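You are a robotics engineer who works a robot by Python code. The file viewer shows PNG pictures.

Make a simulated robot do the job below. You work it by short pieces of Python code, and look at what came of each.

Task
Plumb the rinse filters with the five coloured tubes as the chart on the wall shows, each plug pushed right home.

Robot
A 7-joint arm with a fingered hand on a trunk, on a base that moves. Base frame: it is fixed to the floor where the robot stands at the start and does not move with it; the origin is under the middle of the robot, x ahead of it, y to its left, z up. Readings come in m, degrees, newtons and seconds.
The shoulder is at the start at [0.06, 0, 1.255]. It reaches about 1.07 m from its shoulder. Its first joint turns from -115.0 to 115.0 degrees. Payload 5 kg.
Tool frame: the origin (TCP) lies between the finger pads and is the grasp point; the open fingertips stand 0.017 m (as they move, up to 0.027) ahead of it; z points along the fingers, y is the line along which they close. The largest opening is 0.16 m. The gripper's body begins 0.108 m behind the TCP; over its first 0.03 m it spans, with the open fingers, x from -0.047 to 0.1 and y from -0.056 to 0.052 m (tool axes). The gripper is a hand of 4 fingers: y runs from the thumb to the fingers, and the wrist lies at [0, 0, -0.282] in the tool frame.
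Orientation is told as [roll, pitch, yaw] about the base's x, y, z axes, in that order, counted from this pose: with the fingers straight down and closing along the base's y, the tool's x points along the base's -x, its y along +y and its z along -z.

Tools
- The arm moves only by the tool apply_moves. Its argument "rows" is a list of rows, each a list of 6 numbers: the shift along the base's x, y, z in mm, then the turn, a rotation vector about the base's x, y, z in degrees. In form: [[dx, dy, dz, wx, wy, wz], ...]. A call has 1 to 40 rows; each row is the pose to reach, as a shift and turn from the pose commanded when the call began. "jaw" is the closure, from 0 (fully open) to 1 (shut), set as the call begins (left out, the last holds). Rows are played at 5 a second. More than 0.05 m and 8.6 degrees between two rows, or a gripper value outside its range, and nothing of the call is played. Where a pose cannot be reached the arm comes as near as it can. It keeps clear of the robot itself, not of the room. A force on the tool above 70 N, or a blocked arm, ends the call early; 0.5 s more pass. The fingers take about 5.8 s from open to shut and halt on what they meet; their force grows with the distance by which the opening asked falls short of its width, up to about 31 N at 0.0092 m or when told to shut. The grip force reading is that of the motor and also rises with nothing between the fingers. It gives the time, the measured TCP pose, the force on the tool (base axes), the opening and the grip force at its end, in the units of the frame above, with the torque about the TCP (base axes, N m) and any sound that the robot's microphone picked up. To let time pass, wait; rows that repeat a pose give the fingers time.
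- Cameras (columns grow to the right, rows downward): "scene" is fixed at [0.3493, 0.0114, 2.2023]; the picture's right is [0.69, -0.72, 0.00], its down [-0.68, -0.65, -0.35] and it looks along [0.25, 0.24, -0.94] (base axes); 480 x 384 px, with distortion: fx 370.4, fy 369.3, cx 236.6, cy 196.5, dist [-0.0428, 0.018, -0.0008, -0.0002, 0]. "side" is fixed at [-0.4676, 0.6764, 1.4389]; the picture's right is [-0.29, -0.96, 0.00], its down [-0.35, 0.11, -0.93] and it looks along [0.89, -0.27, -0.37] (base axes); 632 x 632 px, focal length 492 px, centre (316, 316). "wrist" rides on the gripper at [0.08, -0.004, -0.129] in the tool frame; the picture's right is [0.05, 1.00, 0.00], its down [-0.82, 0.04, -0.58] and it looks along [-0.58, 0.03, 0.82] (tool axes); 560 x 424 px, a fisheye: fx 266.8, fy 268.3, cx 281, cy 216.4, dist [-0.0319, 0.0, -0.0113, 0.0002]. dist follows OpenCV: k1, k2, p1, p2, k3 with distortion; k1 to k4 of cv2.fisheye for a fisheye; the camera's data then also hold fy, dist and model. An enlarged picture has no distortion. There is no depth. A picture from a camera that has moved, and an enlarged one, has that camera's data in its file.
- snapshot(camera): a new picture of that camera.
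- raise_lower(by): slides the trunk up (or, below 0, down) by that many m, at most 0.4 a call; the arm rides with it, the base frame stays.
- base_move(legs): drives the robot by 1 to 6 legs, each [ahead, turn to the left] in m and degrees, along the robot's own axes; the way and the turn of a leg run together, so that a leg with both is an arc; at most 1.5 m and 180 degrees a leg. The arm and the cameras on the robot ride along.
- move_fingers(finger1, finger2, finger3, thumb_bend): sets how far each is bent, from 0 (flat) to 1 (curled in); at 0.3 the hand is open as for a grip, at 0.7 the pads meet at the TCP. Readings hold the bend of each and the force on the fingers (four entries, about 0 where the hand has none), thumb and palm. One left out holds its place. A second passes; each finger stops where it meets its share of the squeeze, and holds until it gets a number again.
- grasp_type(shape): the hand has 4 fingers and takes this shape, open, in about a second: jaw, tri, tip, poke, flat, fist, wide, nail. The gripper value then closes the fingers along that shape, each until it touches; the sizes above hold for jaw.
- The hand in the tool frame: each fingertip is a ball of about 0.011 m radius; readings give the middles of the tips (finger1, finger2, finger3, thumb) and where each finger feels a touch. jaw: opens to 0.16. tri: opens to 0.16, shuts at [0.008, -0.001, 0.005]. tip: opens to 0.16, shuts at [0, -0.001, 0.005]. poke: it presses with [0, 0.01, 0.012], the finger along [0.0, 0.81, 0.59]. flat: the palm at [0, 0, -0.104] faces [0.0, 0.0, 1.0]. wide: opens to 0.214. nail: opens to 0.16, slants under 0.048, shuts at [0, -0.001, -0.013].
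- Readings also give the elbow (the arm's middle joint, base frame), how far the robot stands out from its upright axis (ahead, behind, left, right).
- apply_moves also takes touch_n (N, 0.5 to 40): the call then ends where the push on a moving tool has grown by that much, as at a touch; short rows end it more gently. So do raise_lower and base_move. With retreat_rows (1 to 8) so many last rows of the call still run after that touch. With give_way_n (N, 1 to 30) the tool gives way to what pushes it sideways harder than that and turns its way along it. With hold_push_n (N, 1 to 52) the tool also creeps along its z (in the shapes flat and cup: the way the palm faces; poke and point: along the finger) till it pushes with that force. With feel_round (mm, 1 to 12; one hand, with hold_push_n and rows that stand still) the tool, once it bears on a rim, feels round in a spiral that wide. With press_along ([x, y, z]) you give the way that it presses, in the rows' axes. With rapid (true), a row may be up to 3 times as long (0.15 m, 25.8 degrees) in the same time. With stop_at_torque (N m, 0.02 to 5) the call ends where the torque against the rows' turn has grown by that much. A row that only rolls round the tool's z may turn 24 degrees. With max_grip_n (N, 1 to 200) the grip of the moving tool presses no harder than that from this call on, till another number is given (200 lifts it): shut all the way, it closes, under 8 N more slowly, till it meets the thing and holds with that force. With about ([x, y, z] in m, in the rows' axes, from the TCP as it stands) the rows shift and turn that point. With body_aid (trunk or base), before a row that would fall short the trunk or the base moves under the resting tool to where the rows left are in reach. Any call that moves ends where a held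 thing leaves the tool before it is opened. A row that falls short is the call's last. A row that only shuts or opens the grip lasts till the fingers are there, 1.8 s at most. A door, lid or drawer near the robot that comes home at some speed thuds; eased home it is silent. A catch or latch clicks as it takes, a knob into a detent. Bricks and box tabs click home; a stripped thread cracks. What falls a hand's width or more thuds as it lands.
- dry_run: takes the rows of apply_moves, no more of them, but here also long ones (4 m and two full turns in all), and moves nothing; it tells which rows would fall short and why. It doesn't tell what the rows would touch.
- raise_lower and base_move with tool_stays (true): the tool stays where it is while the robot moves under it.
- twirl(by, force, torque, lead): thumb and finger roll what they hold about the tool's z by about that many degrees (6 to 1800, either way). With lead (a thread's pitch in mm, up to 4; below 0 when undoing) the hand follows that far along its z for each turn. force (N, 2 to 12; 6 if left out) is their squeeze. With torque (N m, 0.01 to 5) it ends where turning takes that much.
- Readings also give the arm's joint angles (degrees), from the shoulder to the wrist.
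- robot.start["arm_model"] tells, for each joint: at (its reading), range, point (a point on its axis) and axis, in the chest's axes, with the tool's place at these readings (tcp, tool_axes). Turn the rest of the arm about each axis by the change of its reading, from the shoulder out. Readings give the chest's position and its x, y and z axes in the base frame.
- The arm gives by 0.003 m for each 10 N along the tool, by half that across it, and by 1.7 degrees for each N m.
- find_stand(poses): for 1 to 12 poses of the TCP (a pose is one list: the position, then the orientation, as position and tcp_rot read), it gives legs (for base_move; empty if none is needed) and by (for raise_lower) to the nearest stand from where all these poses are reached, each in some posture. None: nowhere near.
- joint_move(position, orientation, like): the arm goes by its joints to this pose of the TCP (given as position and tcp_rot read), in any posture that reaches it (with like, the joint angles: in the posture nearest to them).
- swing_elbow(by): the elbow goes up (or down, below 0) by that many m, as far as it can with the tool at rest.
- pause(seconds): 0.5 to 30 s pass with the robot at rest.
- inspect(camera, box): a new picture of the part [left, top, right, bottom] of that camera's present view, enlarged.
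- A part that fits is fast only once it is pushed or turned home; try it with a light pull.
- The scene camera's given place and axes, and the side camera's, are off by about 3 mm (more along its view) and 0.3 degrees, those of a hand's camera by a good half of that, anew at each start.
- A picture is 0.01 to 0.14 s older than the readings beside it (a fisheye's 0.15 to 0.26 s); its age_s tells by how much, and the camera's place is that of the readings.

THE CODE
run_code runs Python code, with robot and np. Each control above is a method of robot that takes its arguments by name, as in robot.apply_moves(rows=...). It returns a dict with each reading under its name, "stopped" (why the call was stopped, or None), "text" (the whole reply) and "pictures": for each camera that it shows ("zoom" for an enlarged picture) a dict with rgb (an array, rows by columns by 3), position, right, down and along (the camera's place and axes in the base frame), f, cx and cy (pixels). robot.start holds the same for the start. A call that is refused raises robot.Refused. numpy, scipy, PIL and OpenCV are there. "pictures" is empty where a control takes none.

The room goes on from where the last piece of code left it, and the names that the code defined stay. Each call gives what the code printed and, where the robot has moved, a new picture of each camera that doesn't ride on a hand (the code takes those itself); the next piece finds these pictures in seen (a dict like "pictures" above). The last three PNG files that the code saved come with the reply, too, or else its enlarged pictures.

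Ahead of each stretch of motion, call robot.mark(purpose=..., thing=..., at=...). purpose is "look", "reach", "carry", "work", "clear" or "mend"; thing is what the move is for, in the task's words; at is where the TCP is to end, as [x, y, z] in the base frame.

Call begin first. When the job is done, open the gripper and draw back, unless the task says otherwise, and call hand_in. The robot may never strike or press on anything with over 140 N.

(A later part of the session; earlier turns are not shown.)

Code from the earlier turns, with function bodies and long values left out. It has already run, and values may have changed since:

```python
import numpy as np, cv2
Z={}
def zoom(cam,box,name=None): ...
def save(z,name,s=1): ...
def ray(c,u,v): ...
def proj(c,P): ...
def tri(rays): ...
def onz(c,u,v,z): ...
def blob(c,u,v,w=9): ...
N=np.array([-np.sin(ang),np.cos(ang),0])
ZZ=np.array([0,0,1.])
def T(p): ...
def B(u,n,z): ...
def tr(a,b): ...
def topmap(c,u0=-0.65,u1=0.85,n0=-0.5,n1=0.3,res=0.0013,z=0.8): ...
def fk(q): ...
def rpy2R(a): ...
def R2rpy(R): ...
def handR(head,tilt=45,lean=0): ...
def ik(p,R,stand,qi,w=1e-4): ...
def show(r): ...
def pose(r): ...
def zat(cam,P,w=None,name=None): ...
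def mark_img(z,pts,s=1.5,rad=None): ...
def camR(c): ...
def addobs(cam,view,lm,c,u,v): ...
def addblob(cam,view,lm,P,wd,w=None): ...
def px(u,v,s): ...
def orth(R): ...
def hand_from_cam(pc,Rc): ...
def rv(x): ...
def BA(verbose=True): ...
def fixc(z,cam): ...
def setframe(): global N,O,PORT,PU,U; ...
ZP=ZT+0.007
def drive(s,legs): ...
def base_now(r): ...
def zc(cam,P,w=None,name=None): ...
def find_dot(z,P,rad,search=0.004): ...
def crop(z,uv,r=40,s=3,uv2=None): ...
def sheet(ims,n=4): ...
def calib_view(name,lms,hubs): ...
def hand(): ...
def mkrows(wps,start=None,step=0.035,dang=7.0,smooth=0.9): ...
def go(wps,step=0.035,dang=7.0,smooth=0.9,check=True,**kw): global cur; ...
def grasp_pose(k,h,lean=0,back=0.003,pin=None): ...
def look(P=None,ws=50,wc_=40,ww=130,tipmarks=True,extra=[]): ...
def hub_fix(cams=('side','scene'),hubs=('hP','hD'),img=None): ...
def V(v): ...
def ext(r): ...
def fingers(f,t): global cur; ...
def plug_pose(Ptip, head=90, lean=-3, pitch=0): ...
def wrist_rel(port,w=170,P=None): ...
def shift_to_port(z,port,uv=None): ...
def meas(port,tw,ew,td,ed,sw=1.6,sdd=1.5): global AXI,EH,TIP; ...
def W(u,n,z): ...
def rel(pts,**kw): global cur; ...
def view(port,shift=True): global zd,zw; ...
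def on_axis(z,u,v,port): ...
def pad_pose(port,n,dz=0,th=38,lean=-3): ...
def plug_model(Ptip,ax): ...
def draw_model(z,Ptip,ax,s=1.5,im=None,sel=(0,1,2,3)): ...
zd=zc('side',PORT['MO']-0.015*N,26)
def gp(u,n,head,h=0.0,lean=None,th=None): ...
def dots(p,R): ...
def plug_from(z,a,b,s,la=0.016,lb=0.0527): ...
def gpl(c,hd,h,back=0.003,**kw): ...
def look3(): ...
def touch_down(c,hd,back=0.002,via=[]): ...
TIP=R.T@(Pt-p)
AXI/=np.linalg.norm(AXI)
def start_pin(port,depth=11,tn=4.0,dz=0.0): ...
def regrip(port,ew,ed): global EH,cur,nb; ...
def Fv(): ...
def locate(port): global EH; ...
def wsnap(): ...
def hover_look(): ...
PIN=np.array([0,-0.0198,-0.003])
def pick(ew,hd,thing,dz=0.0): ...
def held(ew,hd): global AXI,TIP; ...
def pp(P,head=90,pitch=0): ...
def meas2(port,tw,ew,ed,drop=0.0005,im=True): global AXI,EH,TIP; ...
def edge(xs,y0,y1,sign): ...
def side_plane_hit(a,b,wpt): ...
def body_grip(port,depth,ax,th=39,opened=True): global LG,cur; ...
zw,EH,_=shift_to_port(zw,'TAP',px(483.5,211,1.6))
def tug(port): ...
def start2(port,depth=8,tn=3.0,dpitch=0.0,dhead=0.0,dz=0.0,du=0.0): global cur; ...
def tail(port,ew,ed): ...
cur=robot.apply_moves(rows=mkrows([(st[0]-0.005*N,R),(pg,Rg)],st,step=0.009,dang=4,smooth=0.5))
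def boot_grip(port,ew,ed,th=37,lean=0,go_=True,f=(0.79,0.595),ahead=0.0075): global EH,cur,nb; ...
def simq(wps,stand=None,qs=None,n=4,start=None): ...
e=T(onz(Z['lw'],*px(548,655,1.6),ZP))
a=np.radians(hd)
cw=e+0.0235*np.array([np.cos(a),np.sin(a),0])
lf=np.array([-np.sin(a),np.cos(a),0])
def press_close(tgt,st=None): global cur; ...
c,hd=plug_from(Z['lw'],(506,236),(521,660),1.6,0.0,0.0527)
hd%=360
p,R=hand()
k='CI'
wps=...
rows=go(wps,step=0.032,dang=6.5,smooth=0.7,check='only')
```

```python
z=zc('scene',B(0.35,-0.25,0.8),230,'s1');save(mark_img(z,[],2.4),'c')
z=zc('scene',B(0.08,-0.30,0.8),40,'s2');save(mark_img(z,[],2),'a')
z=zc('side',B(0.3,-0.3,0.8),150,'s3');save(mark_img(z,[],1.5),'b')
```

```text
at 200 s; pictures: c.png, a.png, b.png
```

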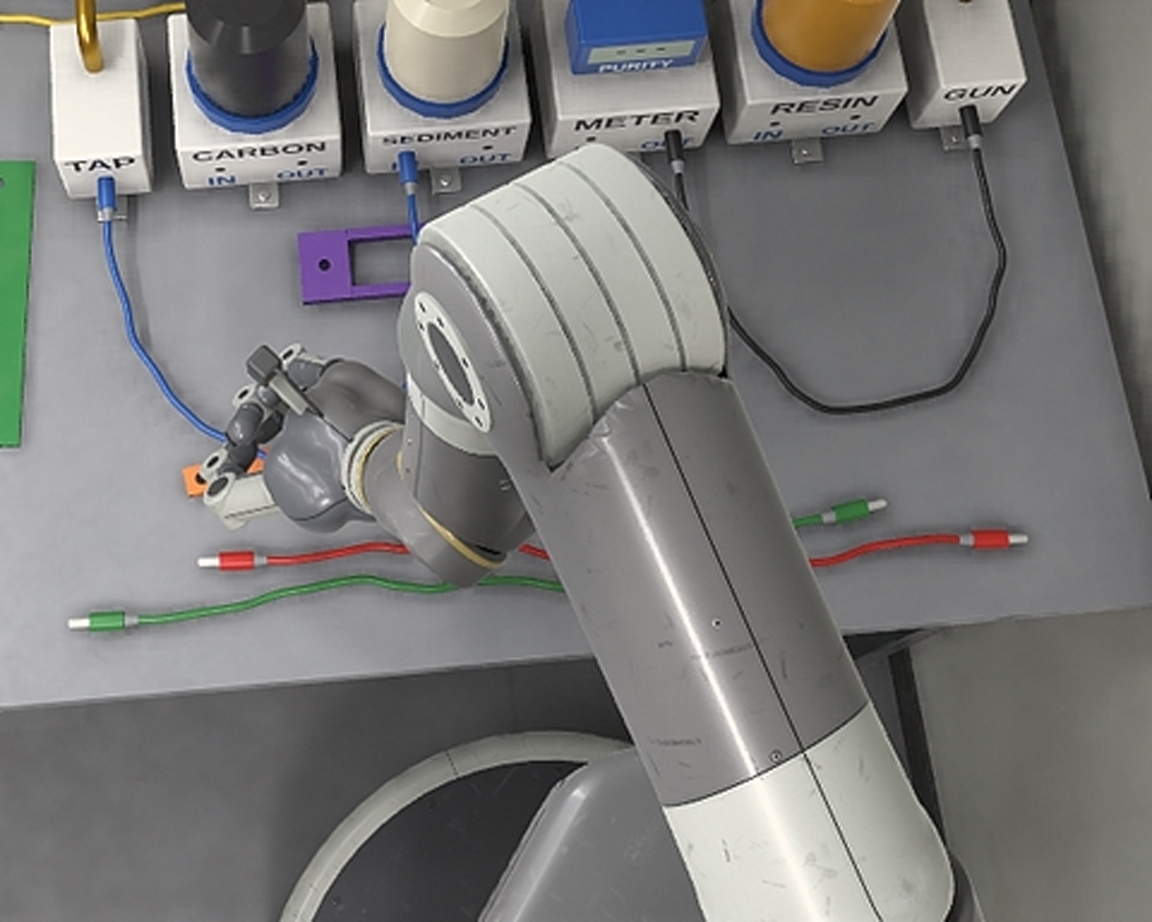

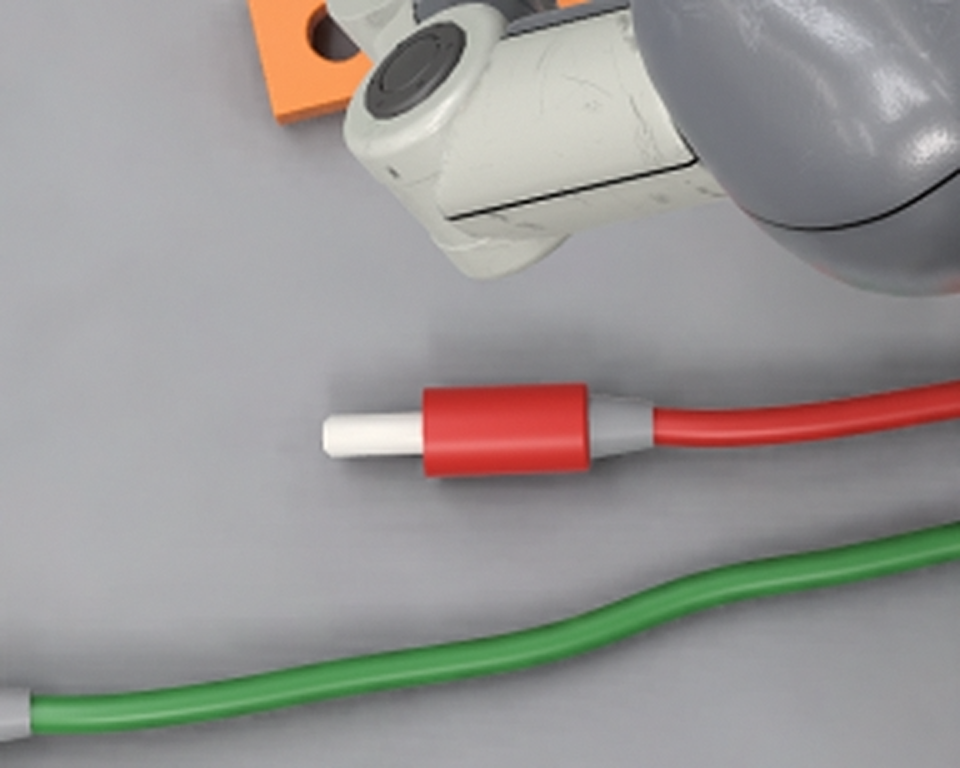

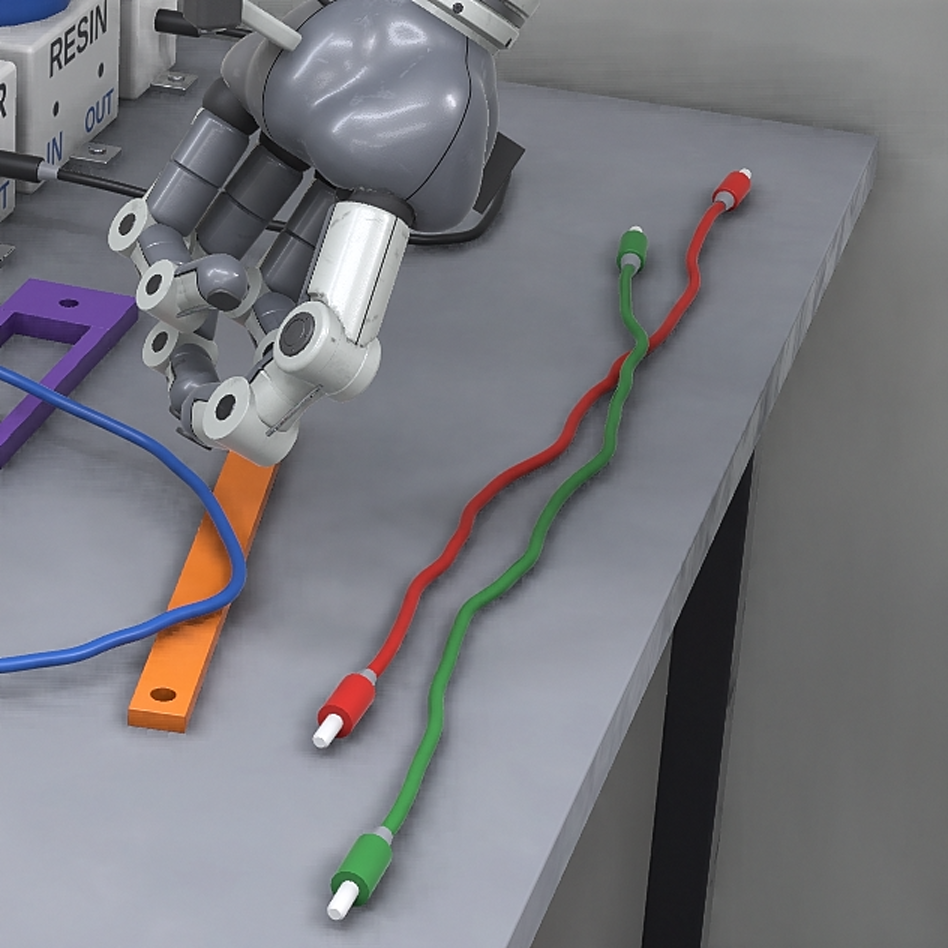

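```python
c,hd=plug_from(Z['s2'],(323,436),(654,425),2,0.0,0.0527);hd%=360
robot.mark(purpose='mend',thing='red tube plug',at=gpl(c,hd,0)[0].tolist())
go([gpl(c,hd-3,0.045),(*gpl(c,hd,0.018),1.6)],step=0.035,dang=7.5,smooth=0.7)
fingers(0.75,0.485)
look3()
```

```text
centre [ 0.0826 -0.3085  0.8065] head 176.8362782178547 len err -0.00033247878319777463
dry: 9 every row is in reach
fingertips at the last pose, as now bent (base frame): [[0.471, 0.227, 0.889], [0.481, 0.239, 0.835], [0.505, 0.192, 0.854], [0.468, 0.226, 0.835]]
t 202.2 stopped None pos [ 0.0857 -0.2898  0.8281] rot [-3.2, 35.8, -45.9] F [ 0.519   0.3172 -0.5   ] q [-53.9, 68.0, 1.3, 114.5, -58.7, -41.3, 100.6]
   bend [1.0, 0.78, 1.0, 0.59] ff [0.0, 0.1, 0.0, 0.0, 0.0, 0.0] w 0.0389 tips [[0.0297, -0.0248, -0.0517], [-0.0001, -0.0062, -0.0081], [-0.03, -0.025, -0.0531], [-0.0001, -0.0259, -0.0079]]
   ["joints allow a turn about the tool's z of: [260.0, -270.0]"]
t 203.0 stopped None pos [ 0.0856 -0.2895  0.8283] rot [-3.4, 35.9, -46.0] F [-0.3982 -0.6095 -0.2   ] q [-53.9, 67.9, 1.3, 114.5, -58.6, -41.3, 100.6]
   bend [1.0, 0.75, 1.0, 0.44] ff [0.0, 0.1, 0.0, 0.0, 0.0, 0.1] w 0.0462 tips [[0.0297, -0.0248, -0.0517], [0.0001, -0.0006, -0.0009], [-0.03, -0.025, -0.0531], [0.0005, -0.0435, -0.0019]]
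   ['mean force: [-0.34, -0.07, 0.05]']
   gf 0.1
at 203 s; pictures: scene, side, a.png, b.png, c.png
```

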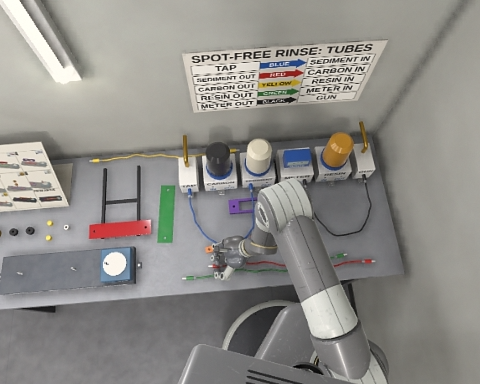

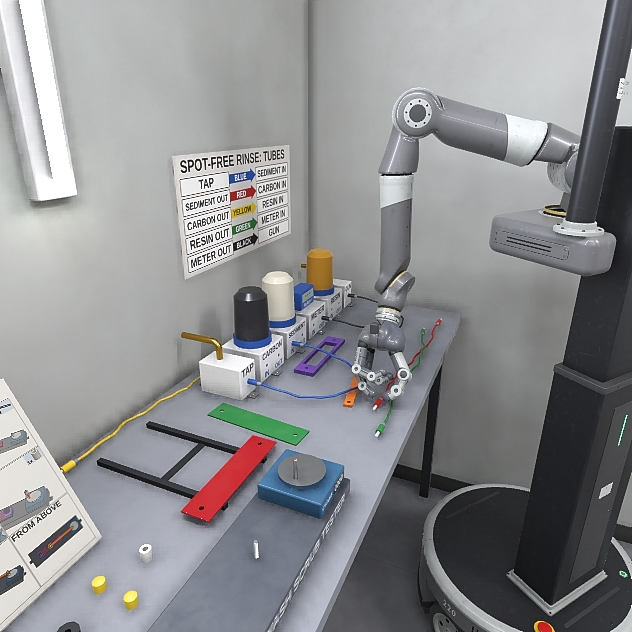

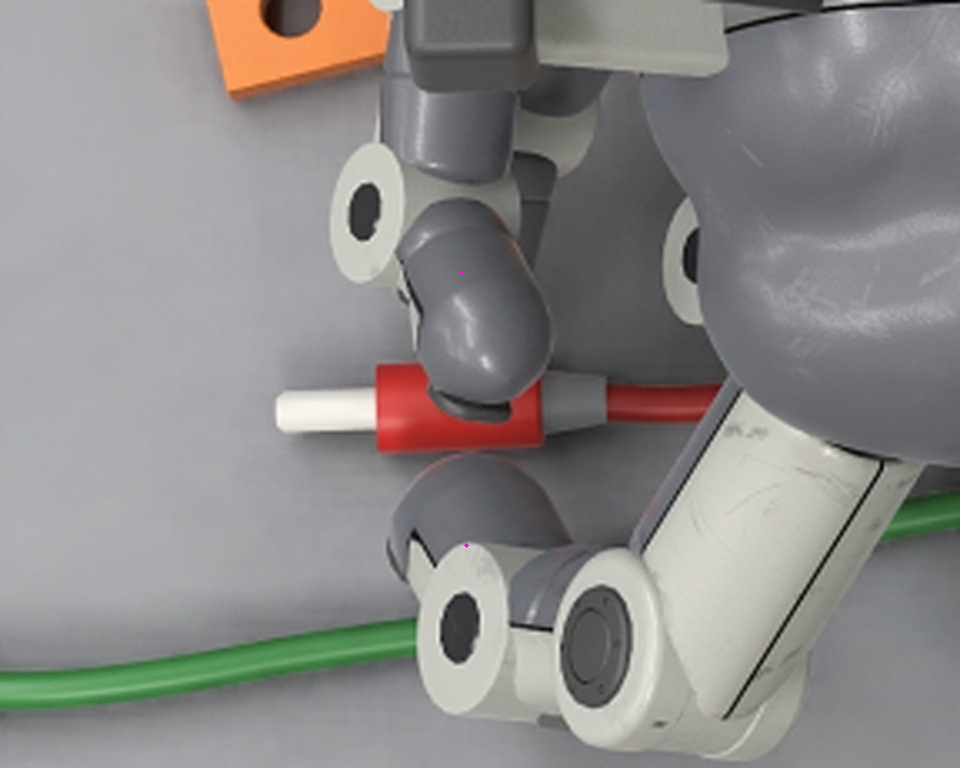

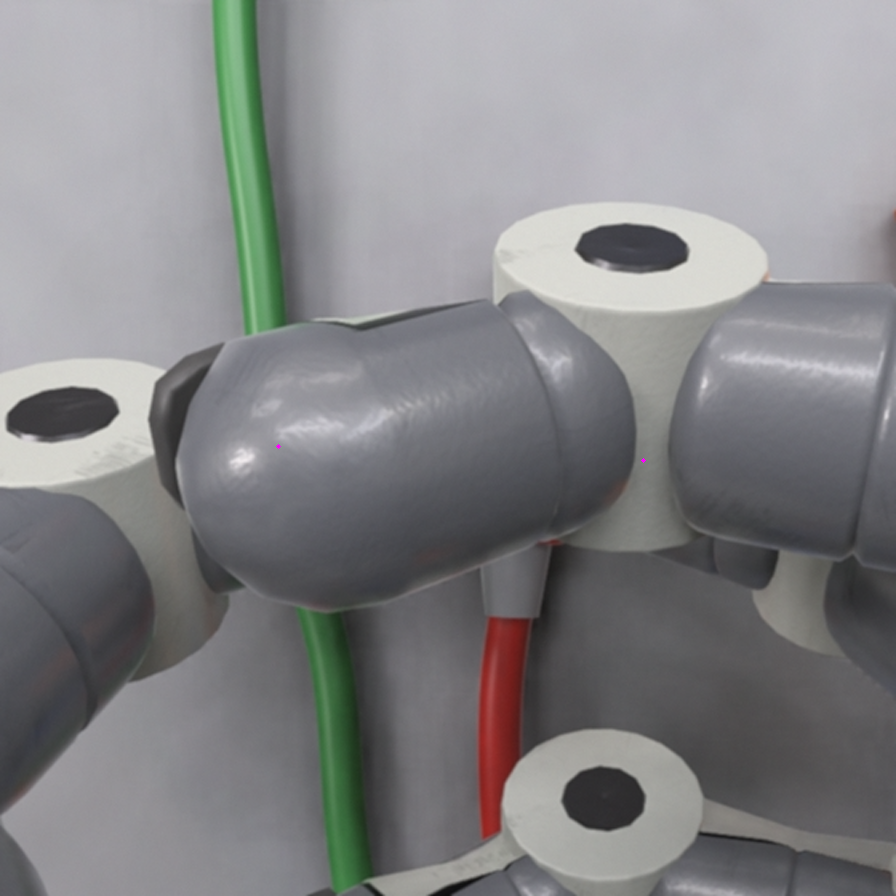

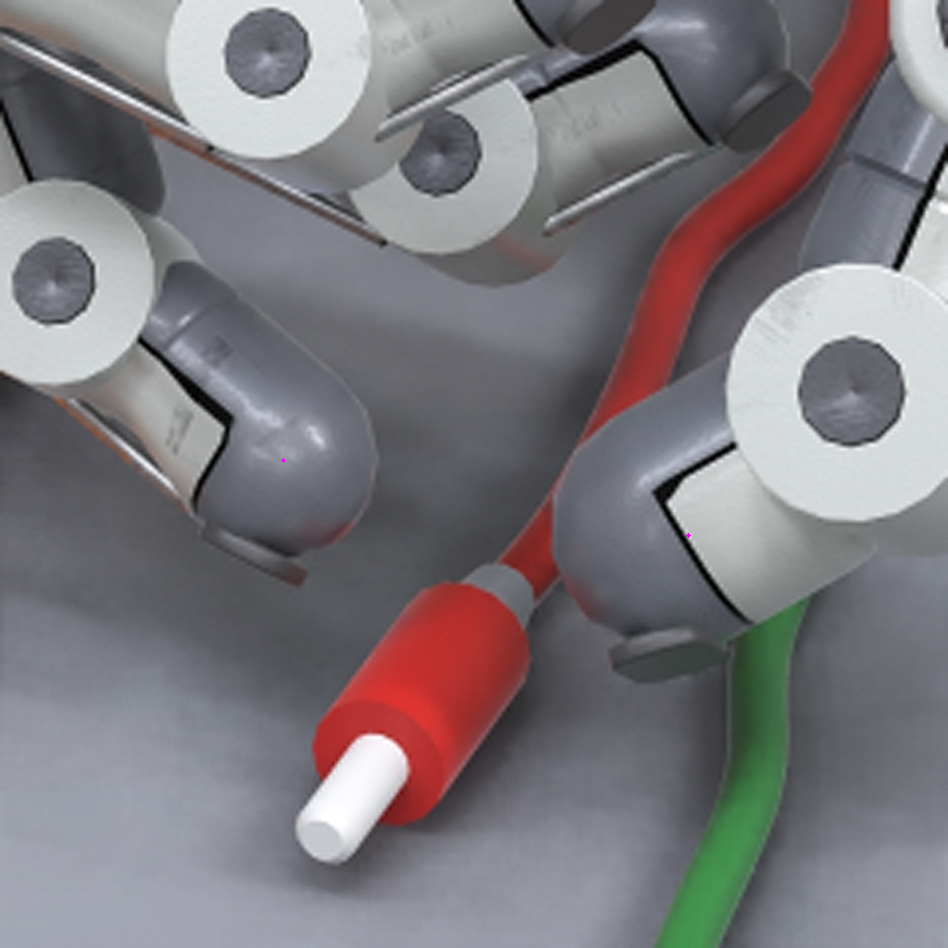

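```python
def pick2(ew,hd,thing,f=(0.785,0.558),back=0.003,dz=0.0,left=0.0,purpose='reach'):
    global cur
    e=T(onz(Z['lw'],*px(*ew,1.6),ZP));a=np.radians(hd);c=e+0.0235*np.array([np.cos(a),np.sin(a),0])+left*np.array([-np.sin(a),np.cos(a),0]);print('centre by wrist',c)
    robot.mark(purpose=purpose,thing=thing,at=gpl(c,hd,0,back)[0].tolist())
    cur=robot.apply_moves(rows=mkrows([gpl(c,hd,0.006,back),(*gpl(c,hd,-0.0026+dz,back),1.4)],Z['lw']['H'],step=0.0055,smooth=0.5),touch_n=16);show(cur);ext(cur)
    if Fv()[2]<3:
        rel([(0,0,-(7-Fv()[2])*0.55)])
    if Fv()[2]<2.0: print('no table yet');return
    fingers(*f)
pick2((511,616),hd,'red tube plug',left=0.001,purpose='mend')
look3()
```

```text
centre by wrist [ 0.0813 -0.3098  0.8065]
t 204.7 stopped None pos [ 0.084  -0.2898  0.8106] rot [-3.8, 36.0, -46.1] F [-0.7809 -0.0148 11.5   ] q [-53.4, 70.7, 1.7, 112.0, -59.1, -41.2, 100.6]
   bend [1.0, 0.75, 1.0, 0.46] ff [0.0, 5.8, 0.1, 0.0, 5.7, 0.0] w 0.0448 tips [[0.0297, -0.0248, -0.0517], [-0.0002, -0.0009, -0.0014], [-0.03, -0.025, -0.0531], [0.0002, -0.044, -0.0037]]
   ['touch: [-, [-0.0061, -0.006, 0.0087], -, [-0.008, -0.0407, 0.0105]]']
t 206.0 stopped None pos [ 0.0846 -0.2908  0.8104] rot [-4.0, 35.9, -46.1] F [-0.7714 -1.8587 10.5   ] q [-53.5, 70.7, 1.7, 112.1, -59.1, -41.1, 100.6]
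   bend [1.0, 0.78, 1.0, 0.54] ff [0.1, 7.1, 0.0, 0.1, 14.6, 0.1] w 0.0419 tips [[0.0297, -0.0248, -0.0517], [-0.0006, -0.0052, -0.0049], [-0.03, -0.025, -0.0531], [-0.0007, -0.0321, -0.0043]]
   ['mean force: [-2.63, -2.04, 10.29]', 'touch: [-, [-0.0016, -0.0132, 0.002], -, [-0.0047, -0.0254, 0.004]]']
   gf 10.7
at 206 s; pictures: scene, side, a.png, b.png, c.png
```

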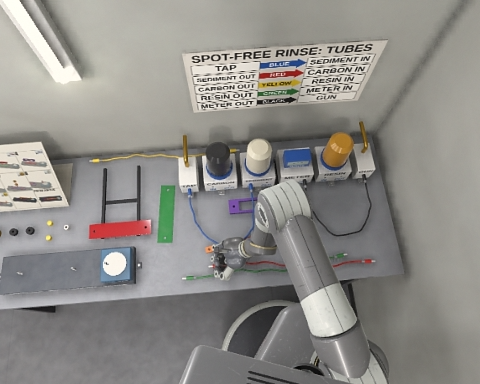

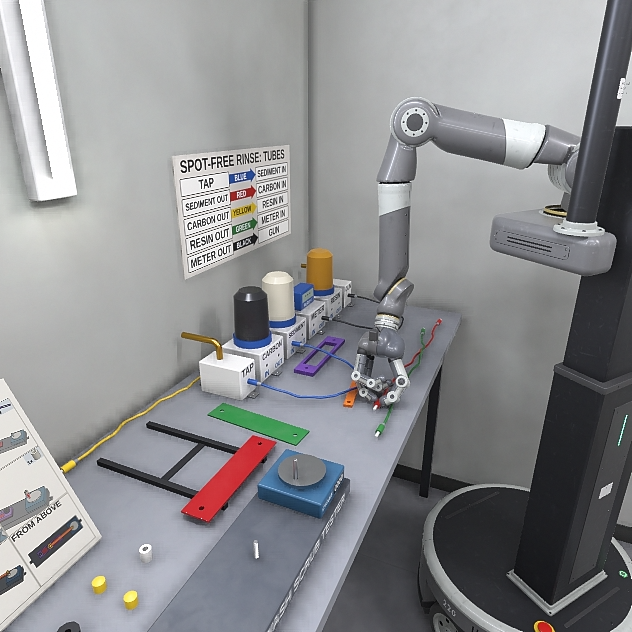

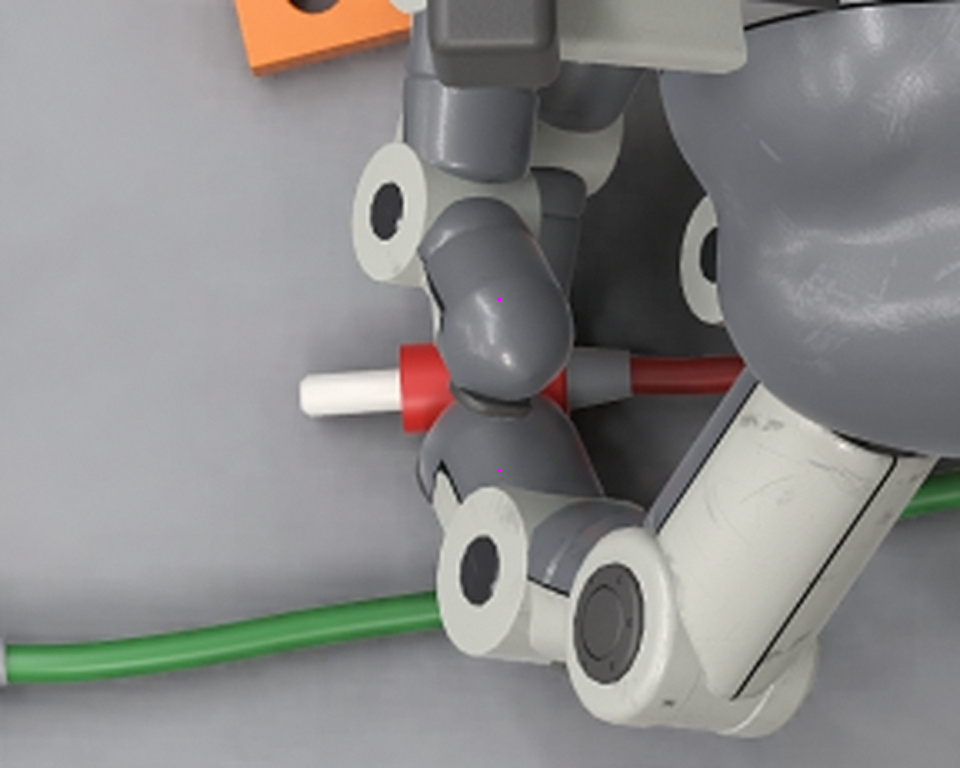

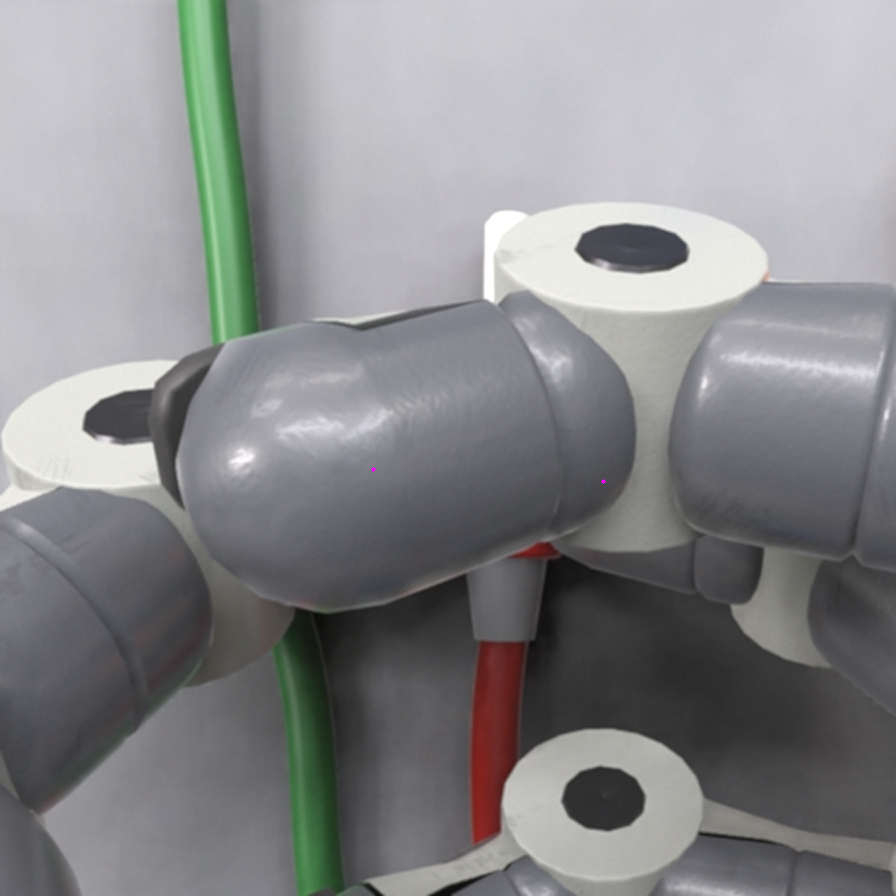

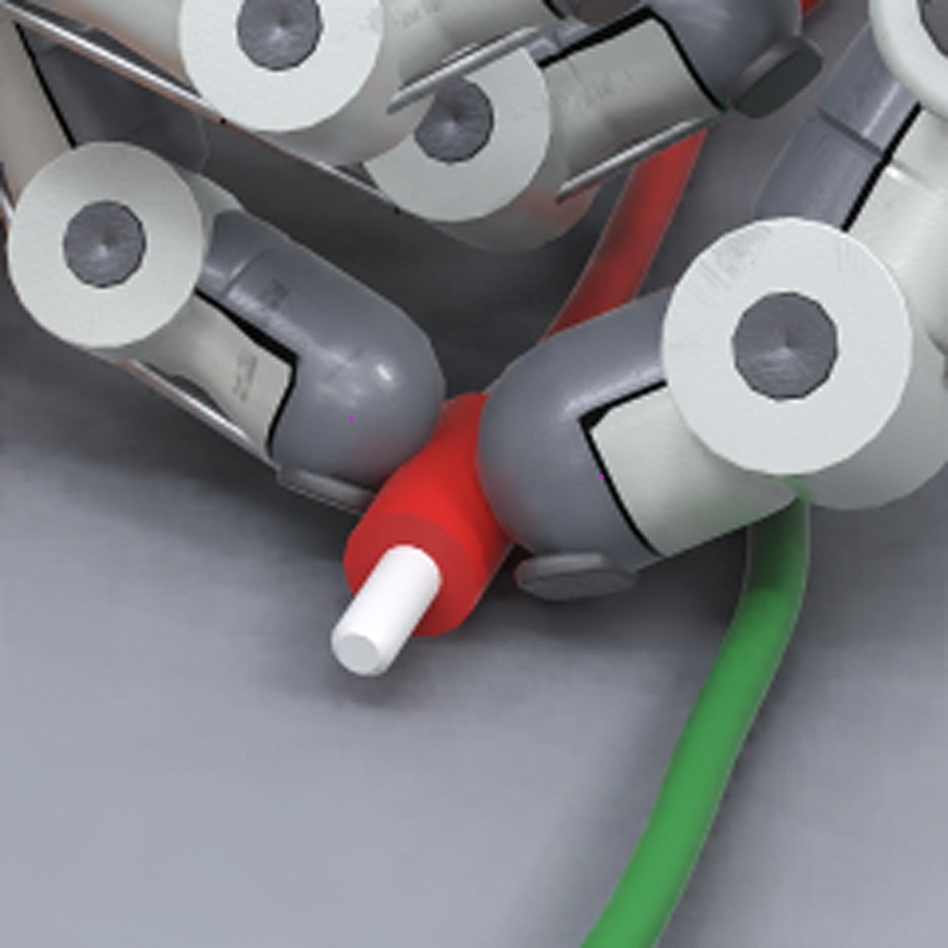

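```python
c,hd=plug_from(Z['lw'],(509,216),(503,640),1.6,0.0,0.0527);hd%=360
held((503,640),hd)
p,R=hand();k='CI'
wps=[(p+0.018*ZZ,R,3),pp(B(0.055,-0.27,0.84),166),pp(B(0.06,-0.17,0.848),141),pp(B(0.08,-0.075,0.845),108),pp(B(0.091,-0.035,0.841),93),(*pp(PORT[k]-0.013*N),1.5)]
robot.mark(purpose='carry',thing='red tube plug to CARBON IN',at=wps[-1][0].tolist())
def carry(wps,k,step=0.026,dang=5.5):
    global cur
    p,R=hand();st=(p-W(*Fv())*0.0005,R)
    rows=mkrows(wps,st,step,dang,0.7);d=robot.dry_run(rows=rows)['text'];print(len(rows),d[:200])
    if not d.startswith('every row'): return
    cur=robot.apply_moves(rows=rows);show(cur);ext(cur)
    if cur['stopped'] is None: view(k)
carry(wps,k)
```

```text
centre [ 0.082  -0.3088  0.8065] head 178.58960912615441 len err -0.001020294151938543
TIP [ 0.0225 -0.018   0.0198] AXI [ 0.8073 -0.0283  0.5894]
21 every row is in reach
fingertips at the last pose, as now bent (base frame): [[0.642, 0.43, 0.906], [0.658, 0.42, 0.849], [0.608, 0.394, 0.871], [0.637, 0.439, 0.85]]
t 210.6 stopped None pos [ 0.1106 -0.041   0.8451] rot [-2.6, 35.8, -134.4] F [ 0.6749 -0.4738 -0.1   ] q [-78.6, 71.2, -14.7, 93.5, 36.6, -17.4, 104.2]
   bend [1.0, 0.78, 1.0, 0.55] ff [0.1, 7.3, 0.0, 0.0, 6.6, 0.0] w 0.0417 tips [[0.0297, -0.0248, -0.0517], [0.0006, -0.0048, -0.0055], [-0.03, -0.025, -0.0531], [-0.0007, -0.0321, -0.0043]]
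   ['touch: [-, [-0.004, -0.0105, 0.0025], -, [-0.0024, -0.0234, -0.0002]]']
shift [-2.1529  0.821   0.4896]
at 211 s; pictures: scene, side, a.png, b.png
```

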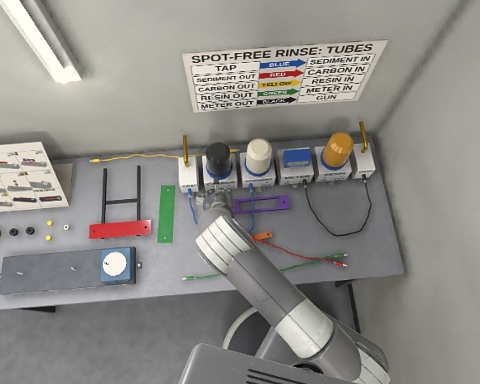

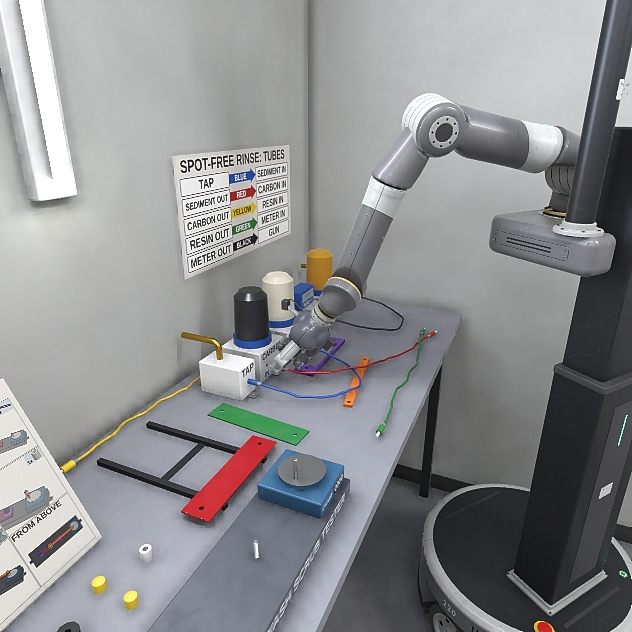

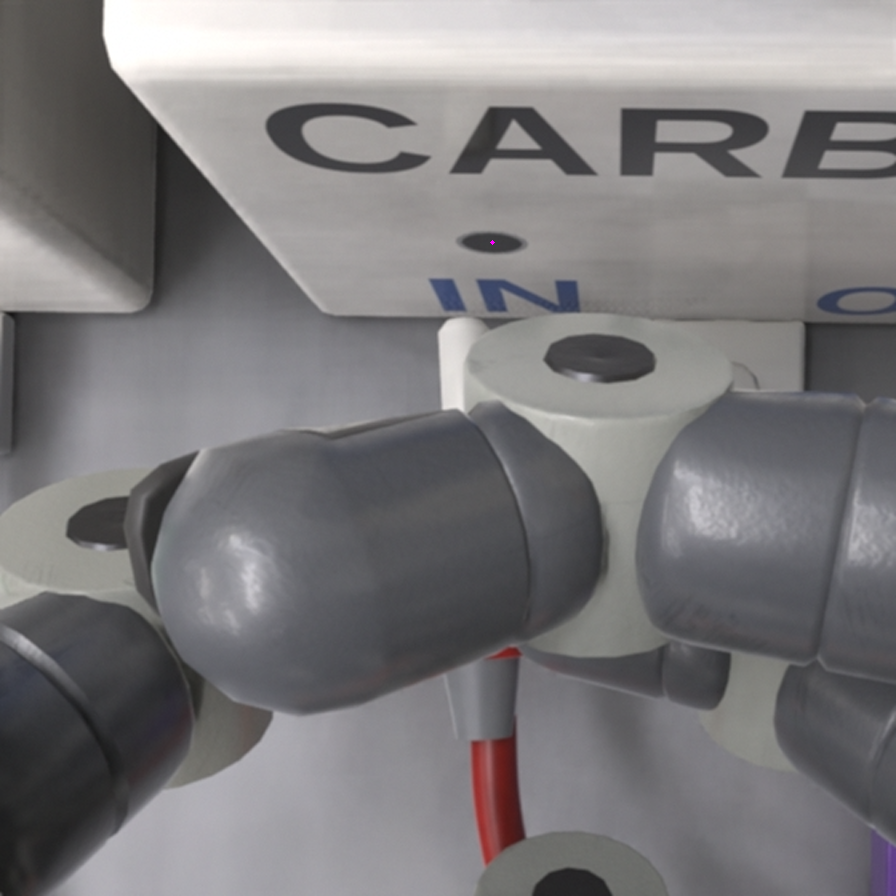

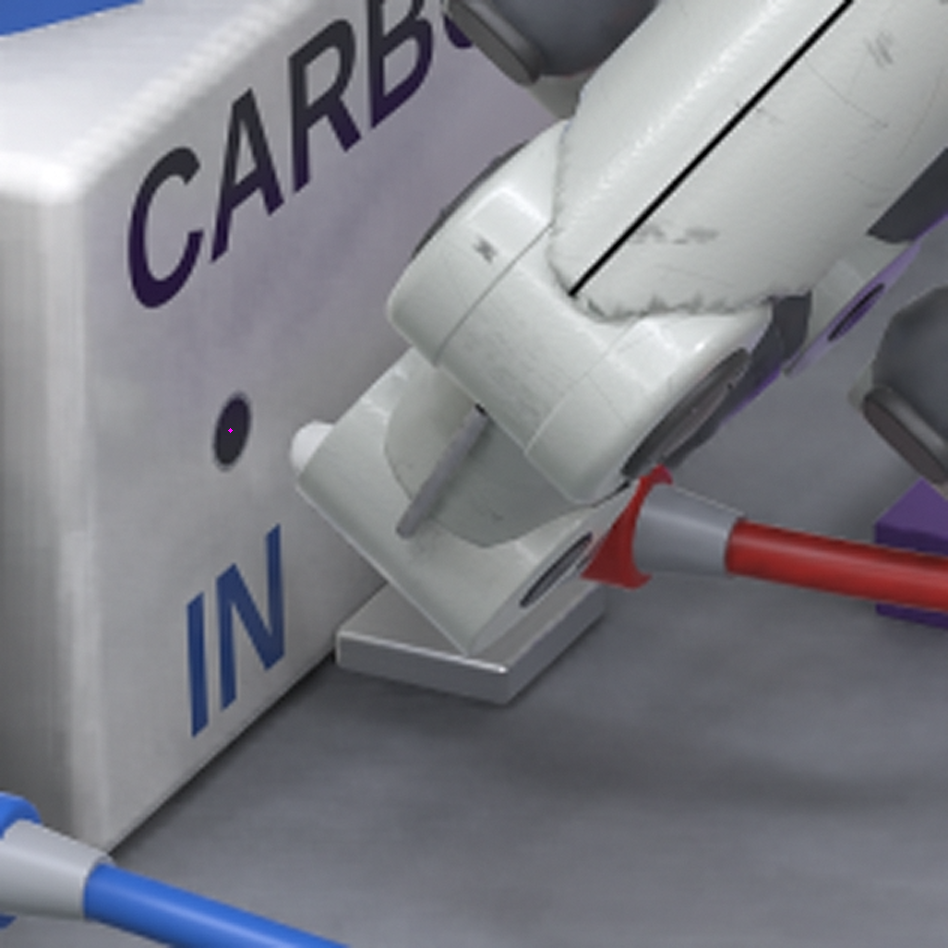

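```python
view(k)
meas(k,(465,324),(485,737),(308,449),(737,546))
p,R=zw['H'];Pt=p+EH+R@TIP
save(draw_model(zd,Pt,R@AXI),'b');save(draw_model(zw,Pt,R@AXI,1.6),'a')
```

```text
shift [-2.1598  0.8215  0.4904]
tip-port mm [ -2.9565 -11.0286   1.5495] len 0.051353281085692225 head 92.92087065023071 pitch 2.3241050822125646 res 0.0003099856997527091 7.400776712652601e-05
TIP [ 0.0214 -0.0197  0.0197] AXI [ 0.8287 -0.0862  0.553 ] theta 33.71844658048621
at 211 s; pictures: b.png, a.png
```

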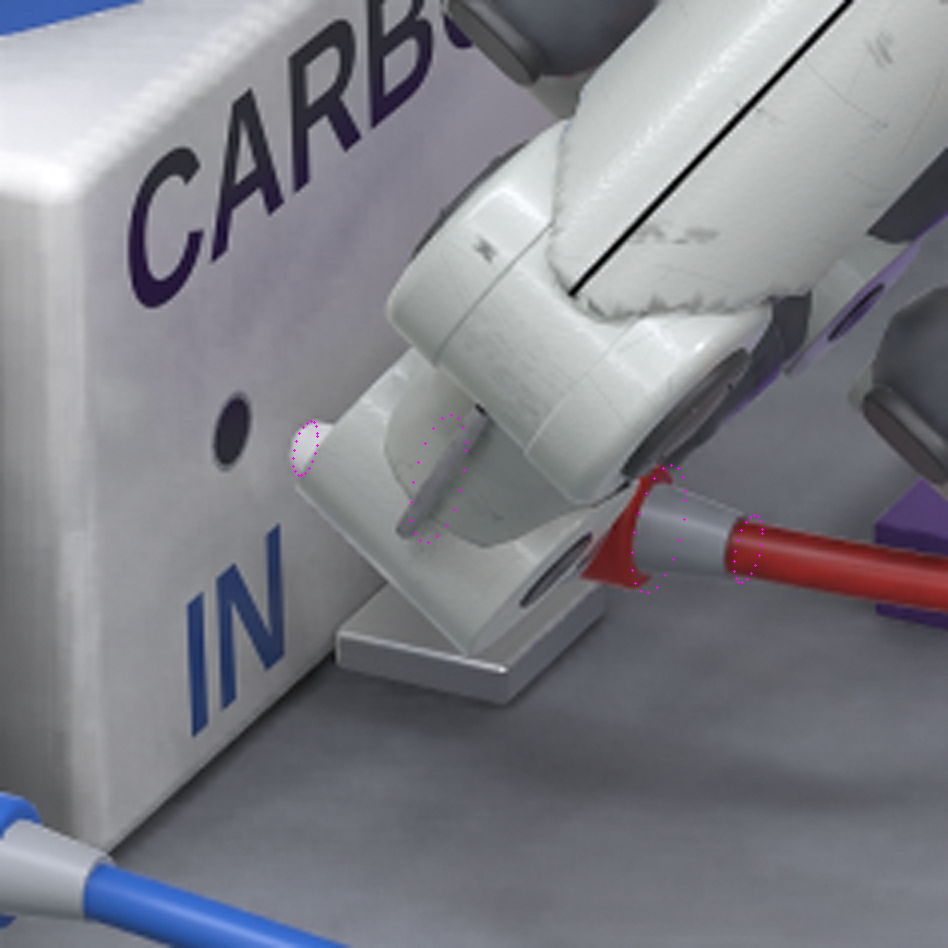

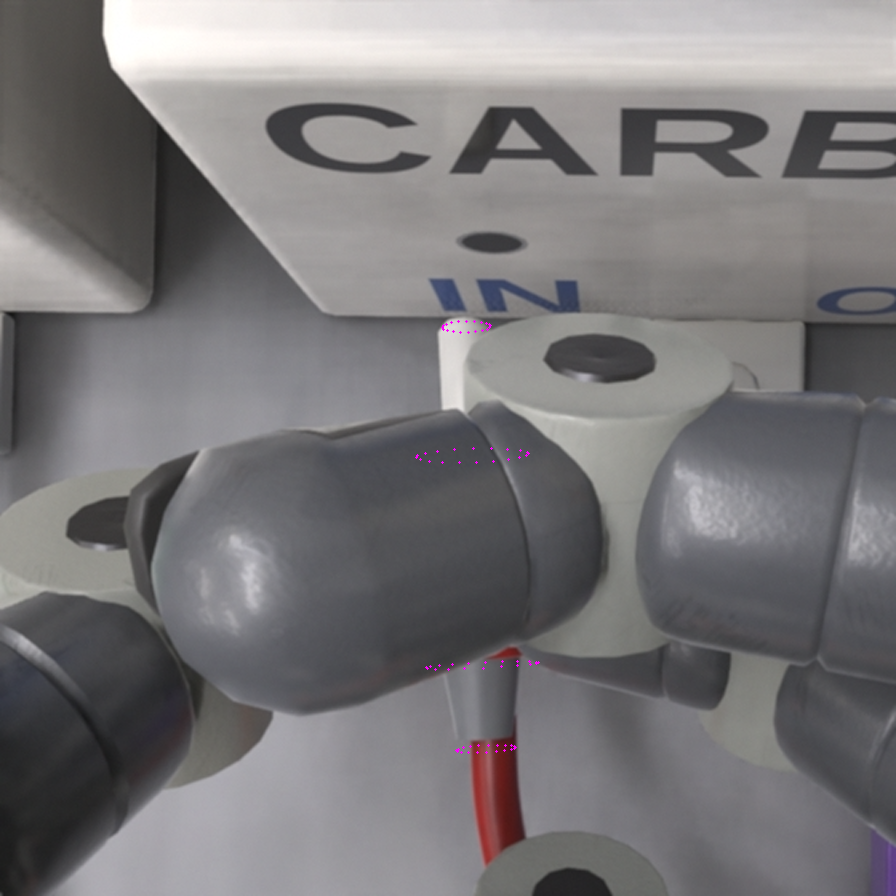

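```python
start2(k,depth=10.5,tn=4.5,dpitch=-1,dhead=-2.5,dz=0.2)
hand();view(k,shift=False)
```

```text
t 212.5 stopped stopped in row 6: the force on the tool changed by as much as was asked; the commanded pose now lies on the row's line, as far along as the tool got pos [ 0.1116 -0.0253  0.8443] rot [-2.5, 34.9, -136.5] F [-0.463   1.4511 -0.1   ] q [-80.1, 72.6, -18.0, 89.7, 39.0, -11.6, 102.7]
   bend [1.0, 0.78, 1.0, 0.55] ff [0.0, 7.1, 0.1, 0.1, 6.9, 0.0] w 0.0417 tips [[0.0297, -0.0248, -0.0517], [0.0006, -0.0048, -0.0055], [-0.03, -0.025, -0.0531], [-0.0007, -0.0321, -0.0043]]
   ['touch: [-, [-0.0044, -0.0111, 0.0032], -, [-0.0024, -0.0239, 0.0004]]', "stopped in row 6: the force on the tool changed by as much as was asked; the commanded pose now lies on the row's line, as far along as the tool got"]
at 212 s; pictures: scene, side, a.png, b.png
```

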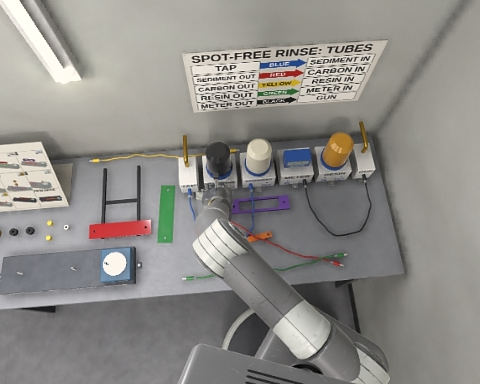

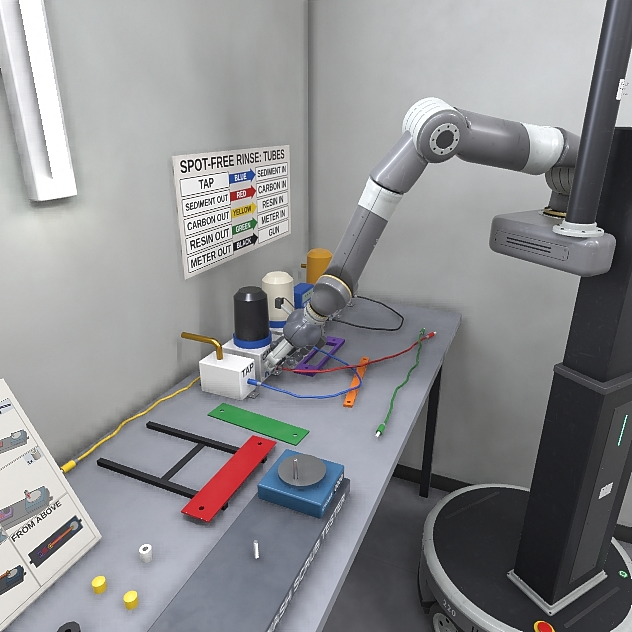

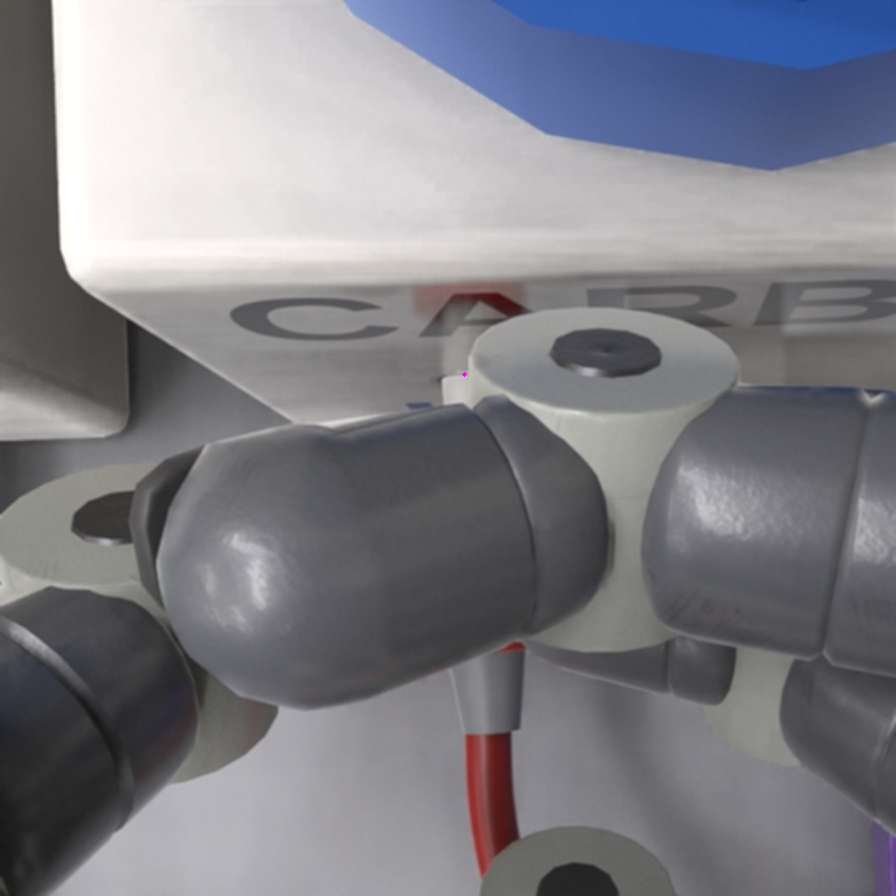

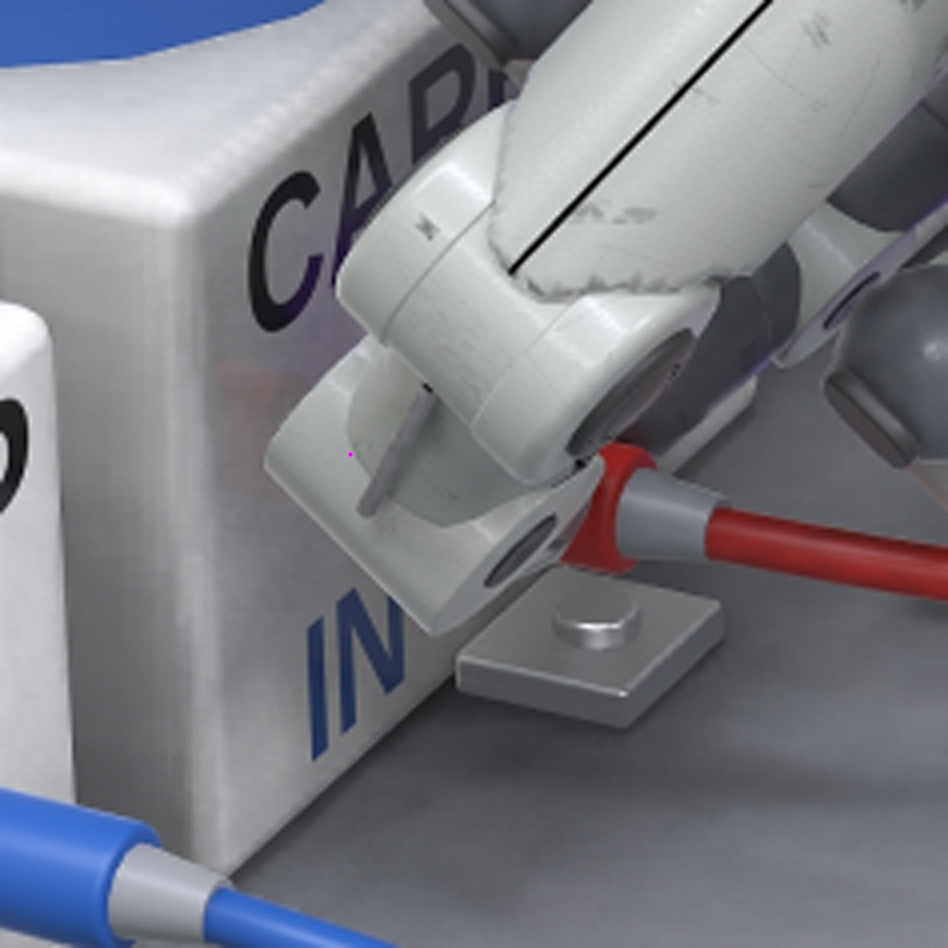

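```python
Pe=tail(k,(491,731),(715,532))
```

```text
side only: depth 7.005624335852723 sag 0.15891493816000413 pitch -0.20236249650744387
tri [ -0.1027 -44.4803   0.0646] 0.0005011555356404489 in hand [-0.0215 -0.015  -0.0086] was [-0.0217 -0.0152 -0.0091]
at 212 s; pictures: none, as the robot has not moved
```

```python
rel([(0,2,0),(0,4.5,0),(0,6,0)],touch_n=9)
fingers(0.72,0.515)
hand();view(k,shift=False)
```

```text
t 213.4 stopped None pos [ 0.1123 -0.0224  0.8446] rot [-2.5, 34.7, -136.3] F [-1.0644 -3.9645  1.    ] q [-79.8, 72.8, -18.0, 89.2, 38.8, -11.1, 102.3]
   bend [1.0, 0.78, 1.0, 0.55] ff [0.0, 7.5, 0.0, 0.0, 8.2, 0.1] w 0.0417 tips [[0.0297, -0.0248, -0.0517], [0.0008, -0.0044, -0.0072], [-0.03, -0.025, -0.0531], [-0.0007, -0.0321, -0.0043]]
   ['touch: [-, [-0.005, -0.011, 0.0033], -, [-0.0017, -0.0241, 0.0001]]']
t 214.3 stopped None pos [ 0.1132 -0.0187  0.8437] rot [-2.6, 34.8, -136.6] F [-0.3476  0.0958  0.5   ] q [-79.9, 72.9, -18.2, 88.9, 38.9, -10.9, 102.3]
   bend [1.0, 0.72, 1.0, 0.44] ff [0.0, 0.0, 0.1, 0.0, 0.1, 0.1] w 0.0456 tips [[0.0297, -0.0248, -0.0517], [0.0002, 0.0083, 0.003], [-0.03, -0.025, -0.0531], [0.0001, -0.0404, -0.0019]]
   ['mean force: [-0.84, -0.56, 0.02]']
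   gf 0.0
at 214 s; pictures: scene, side, a.png, b.png
```

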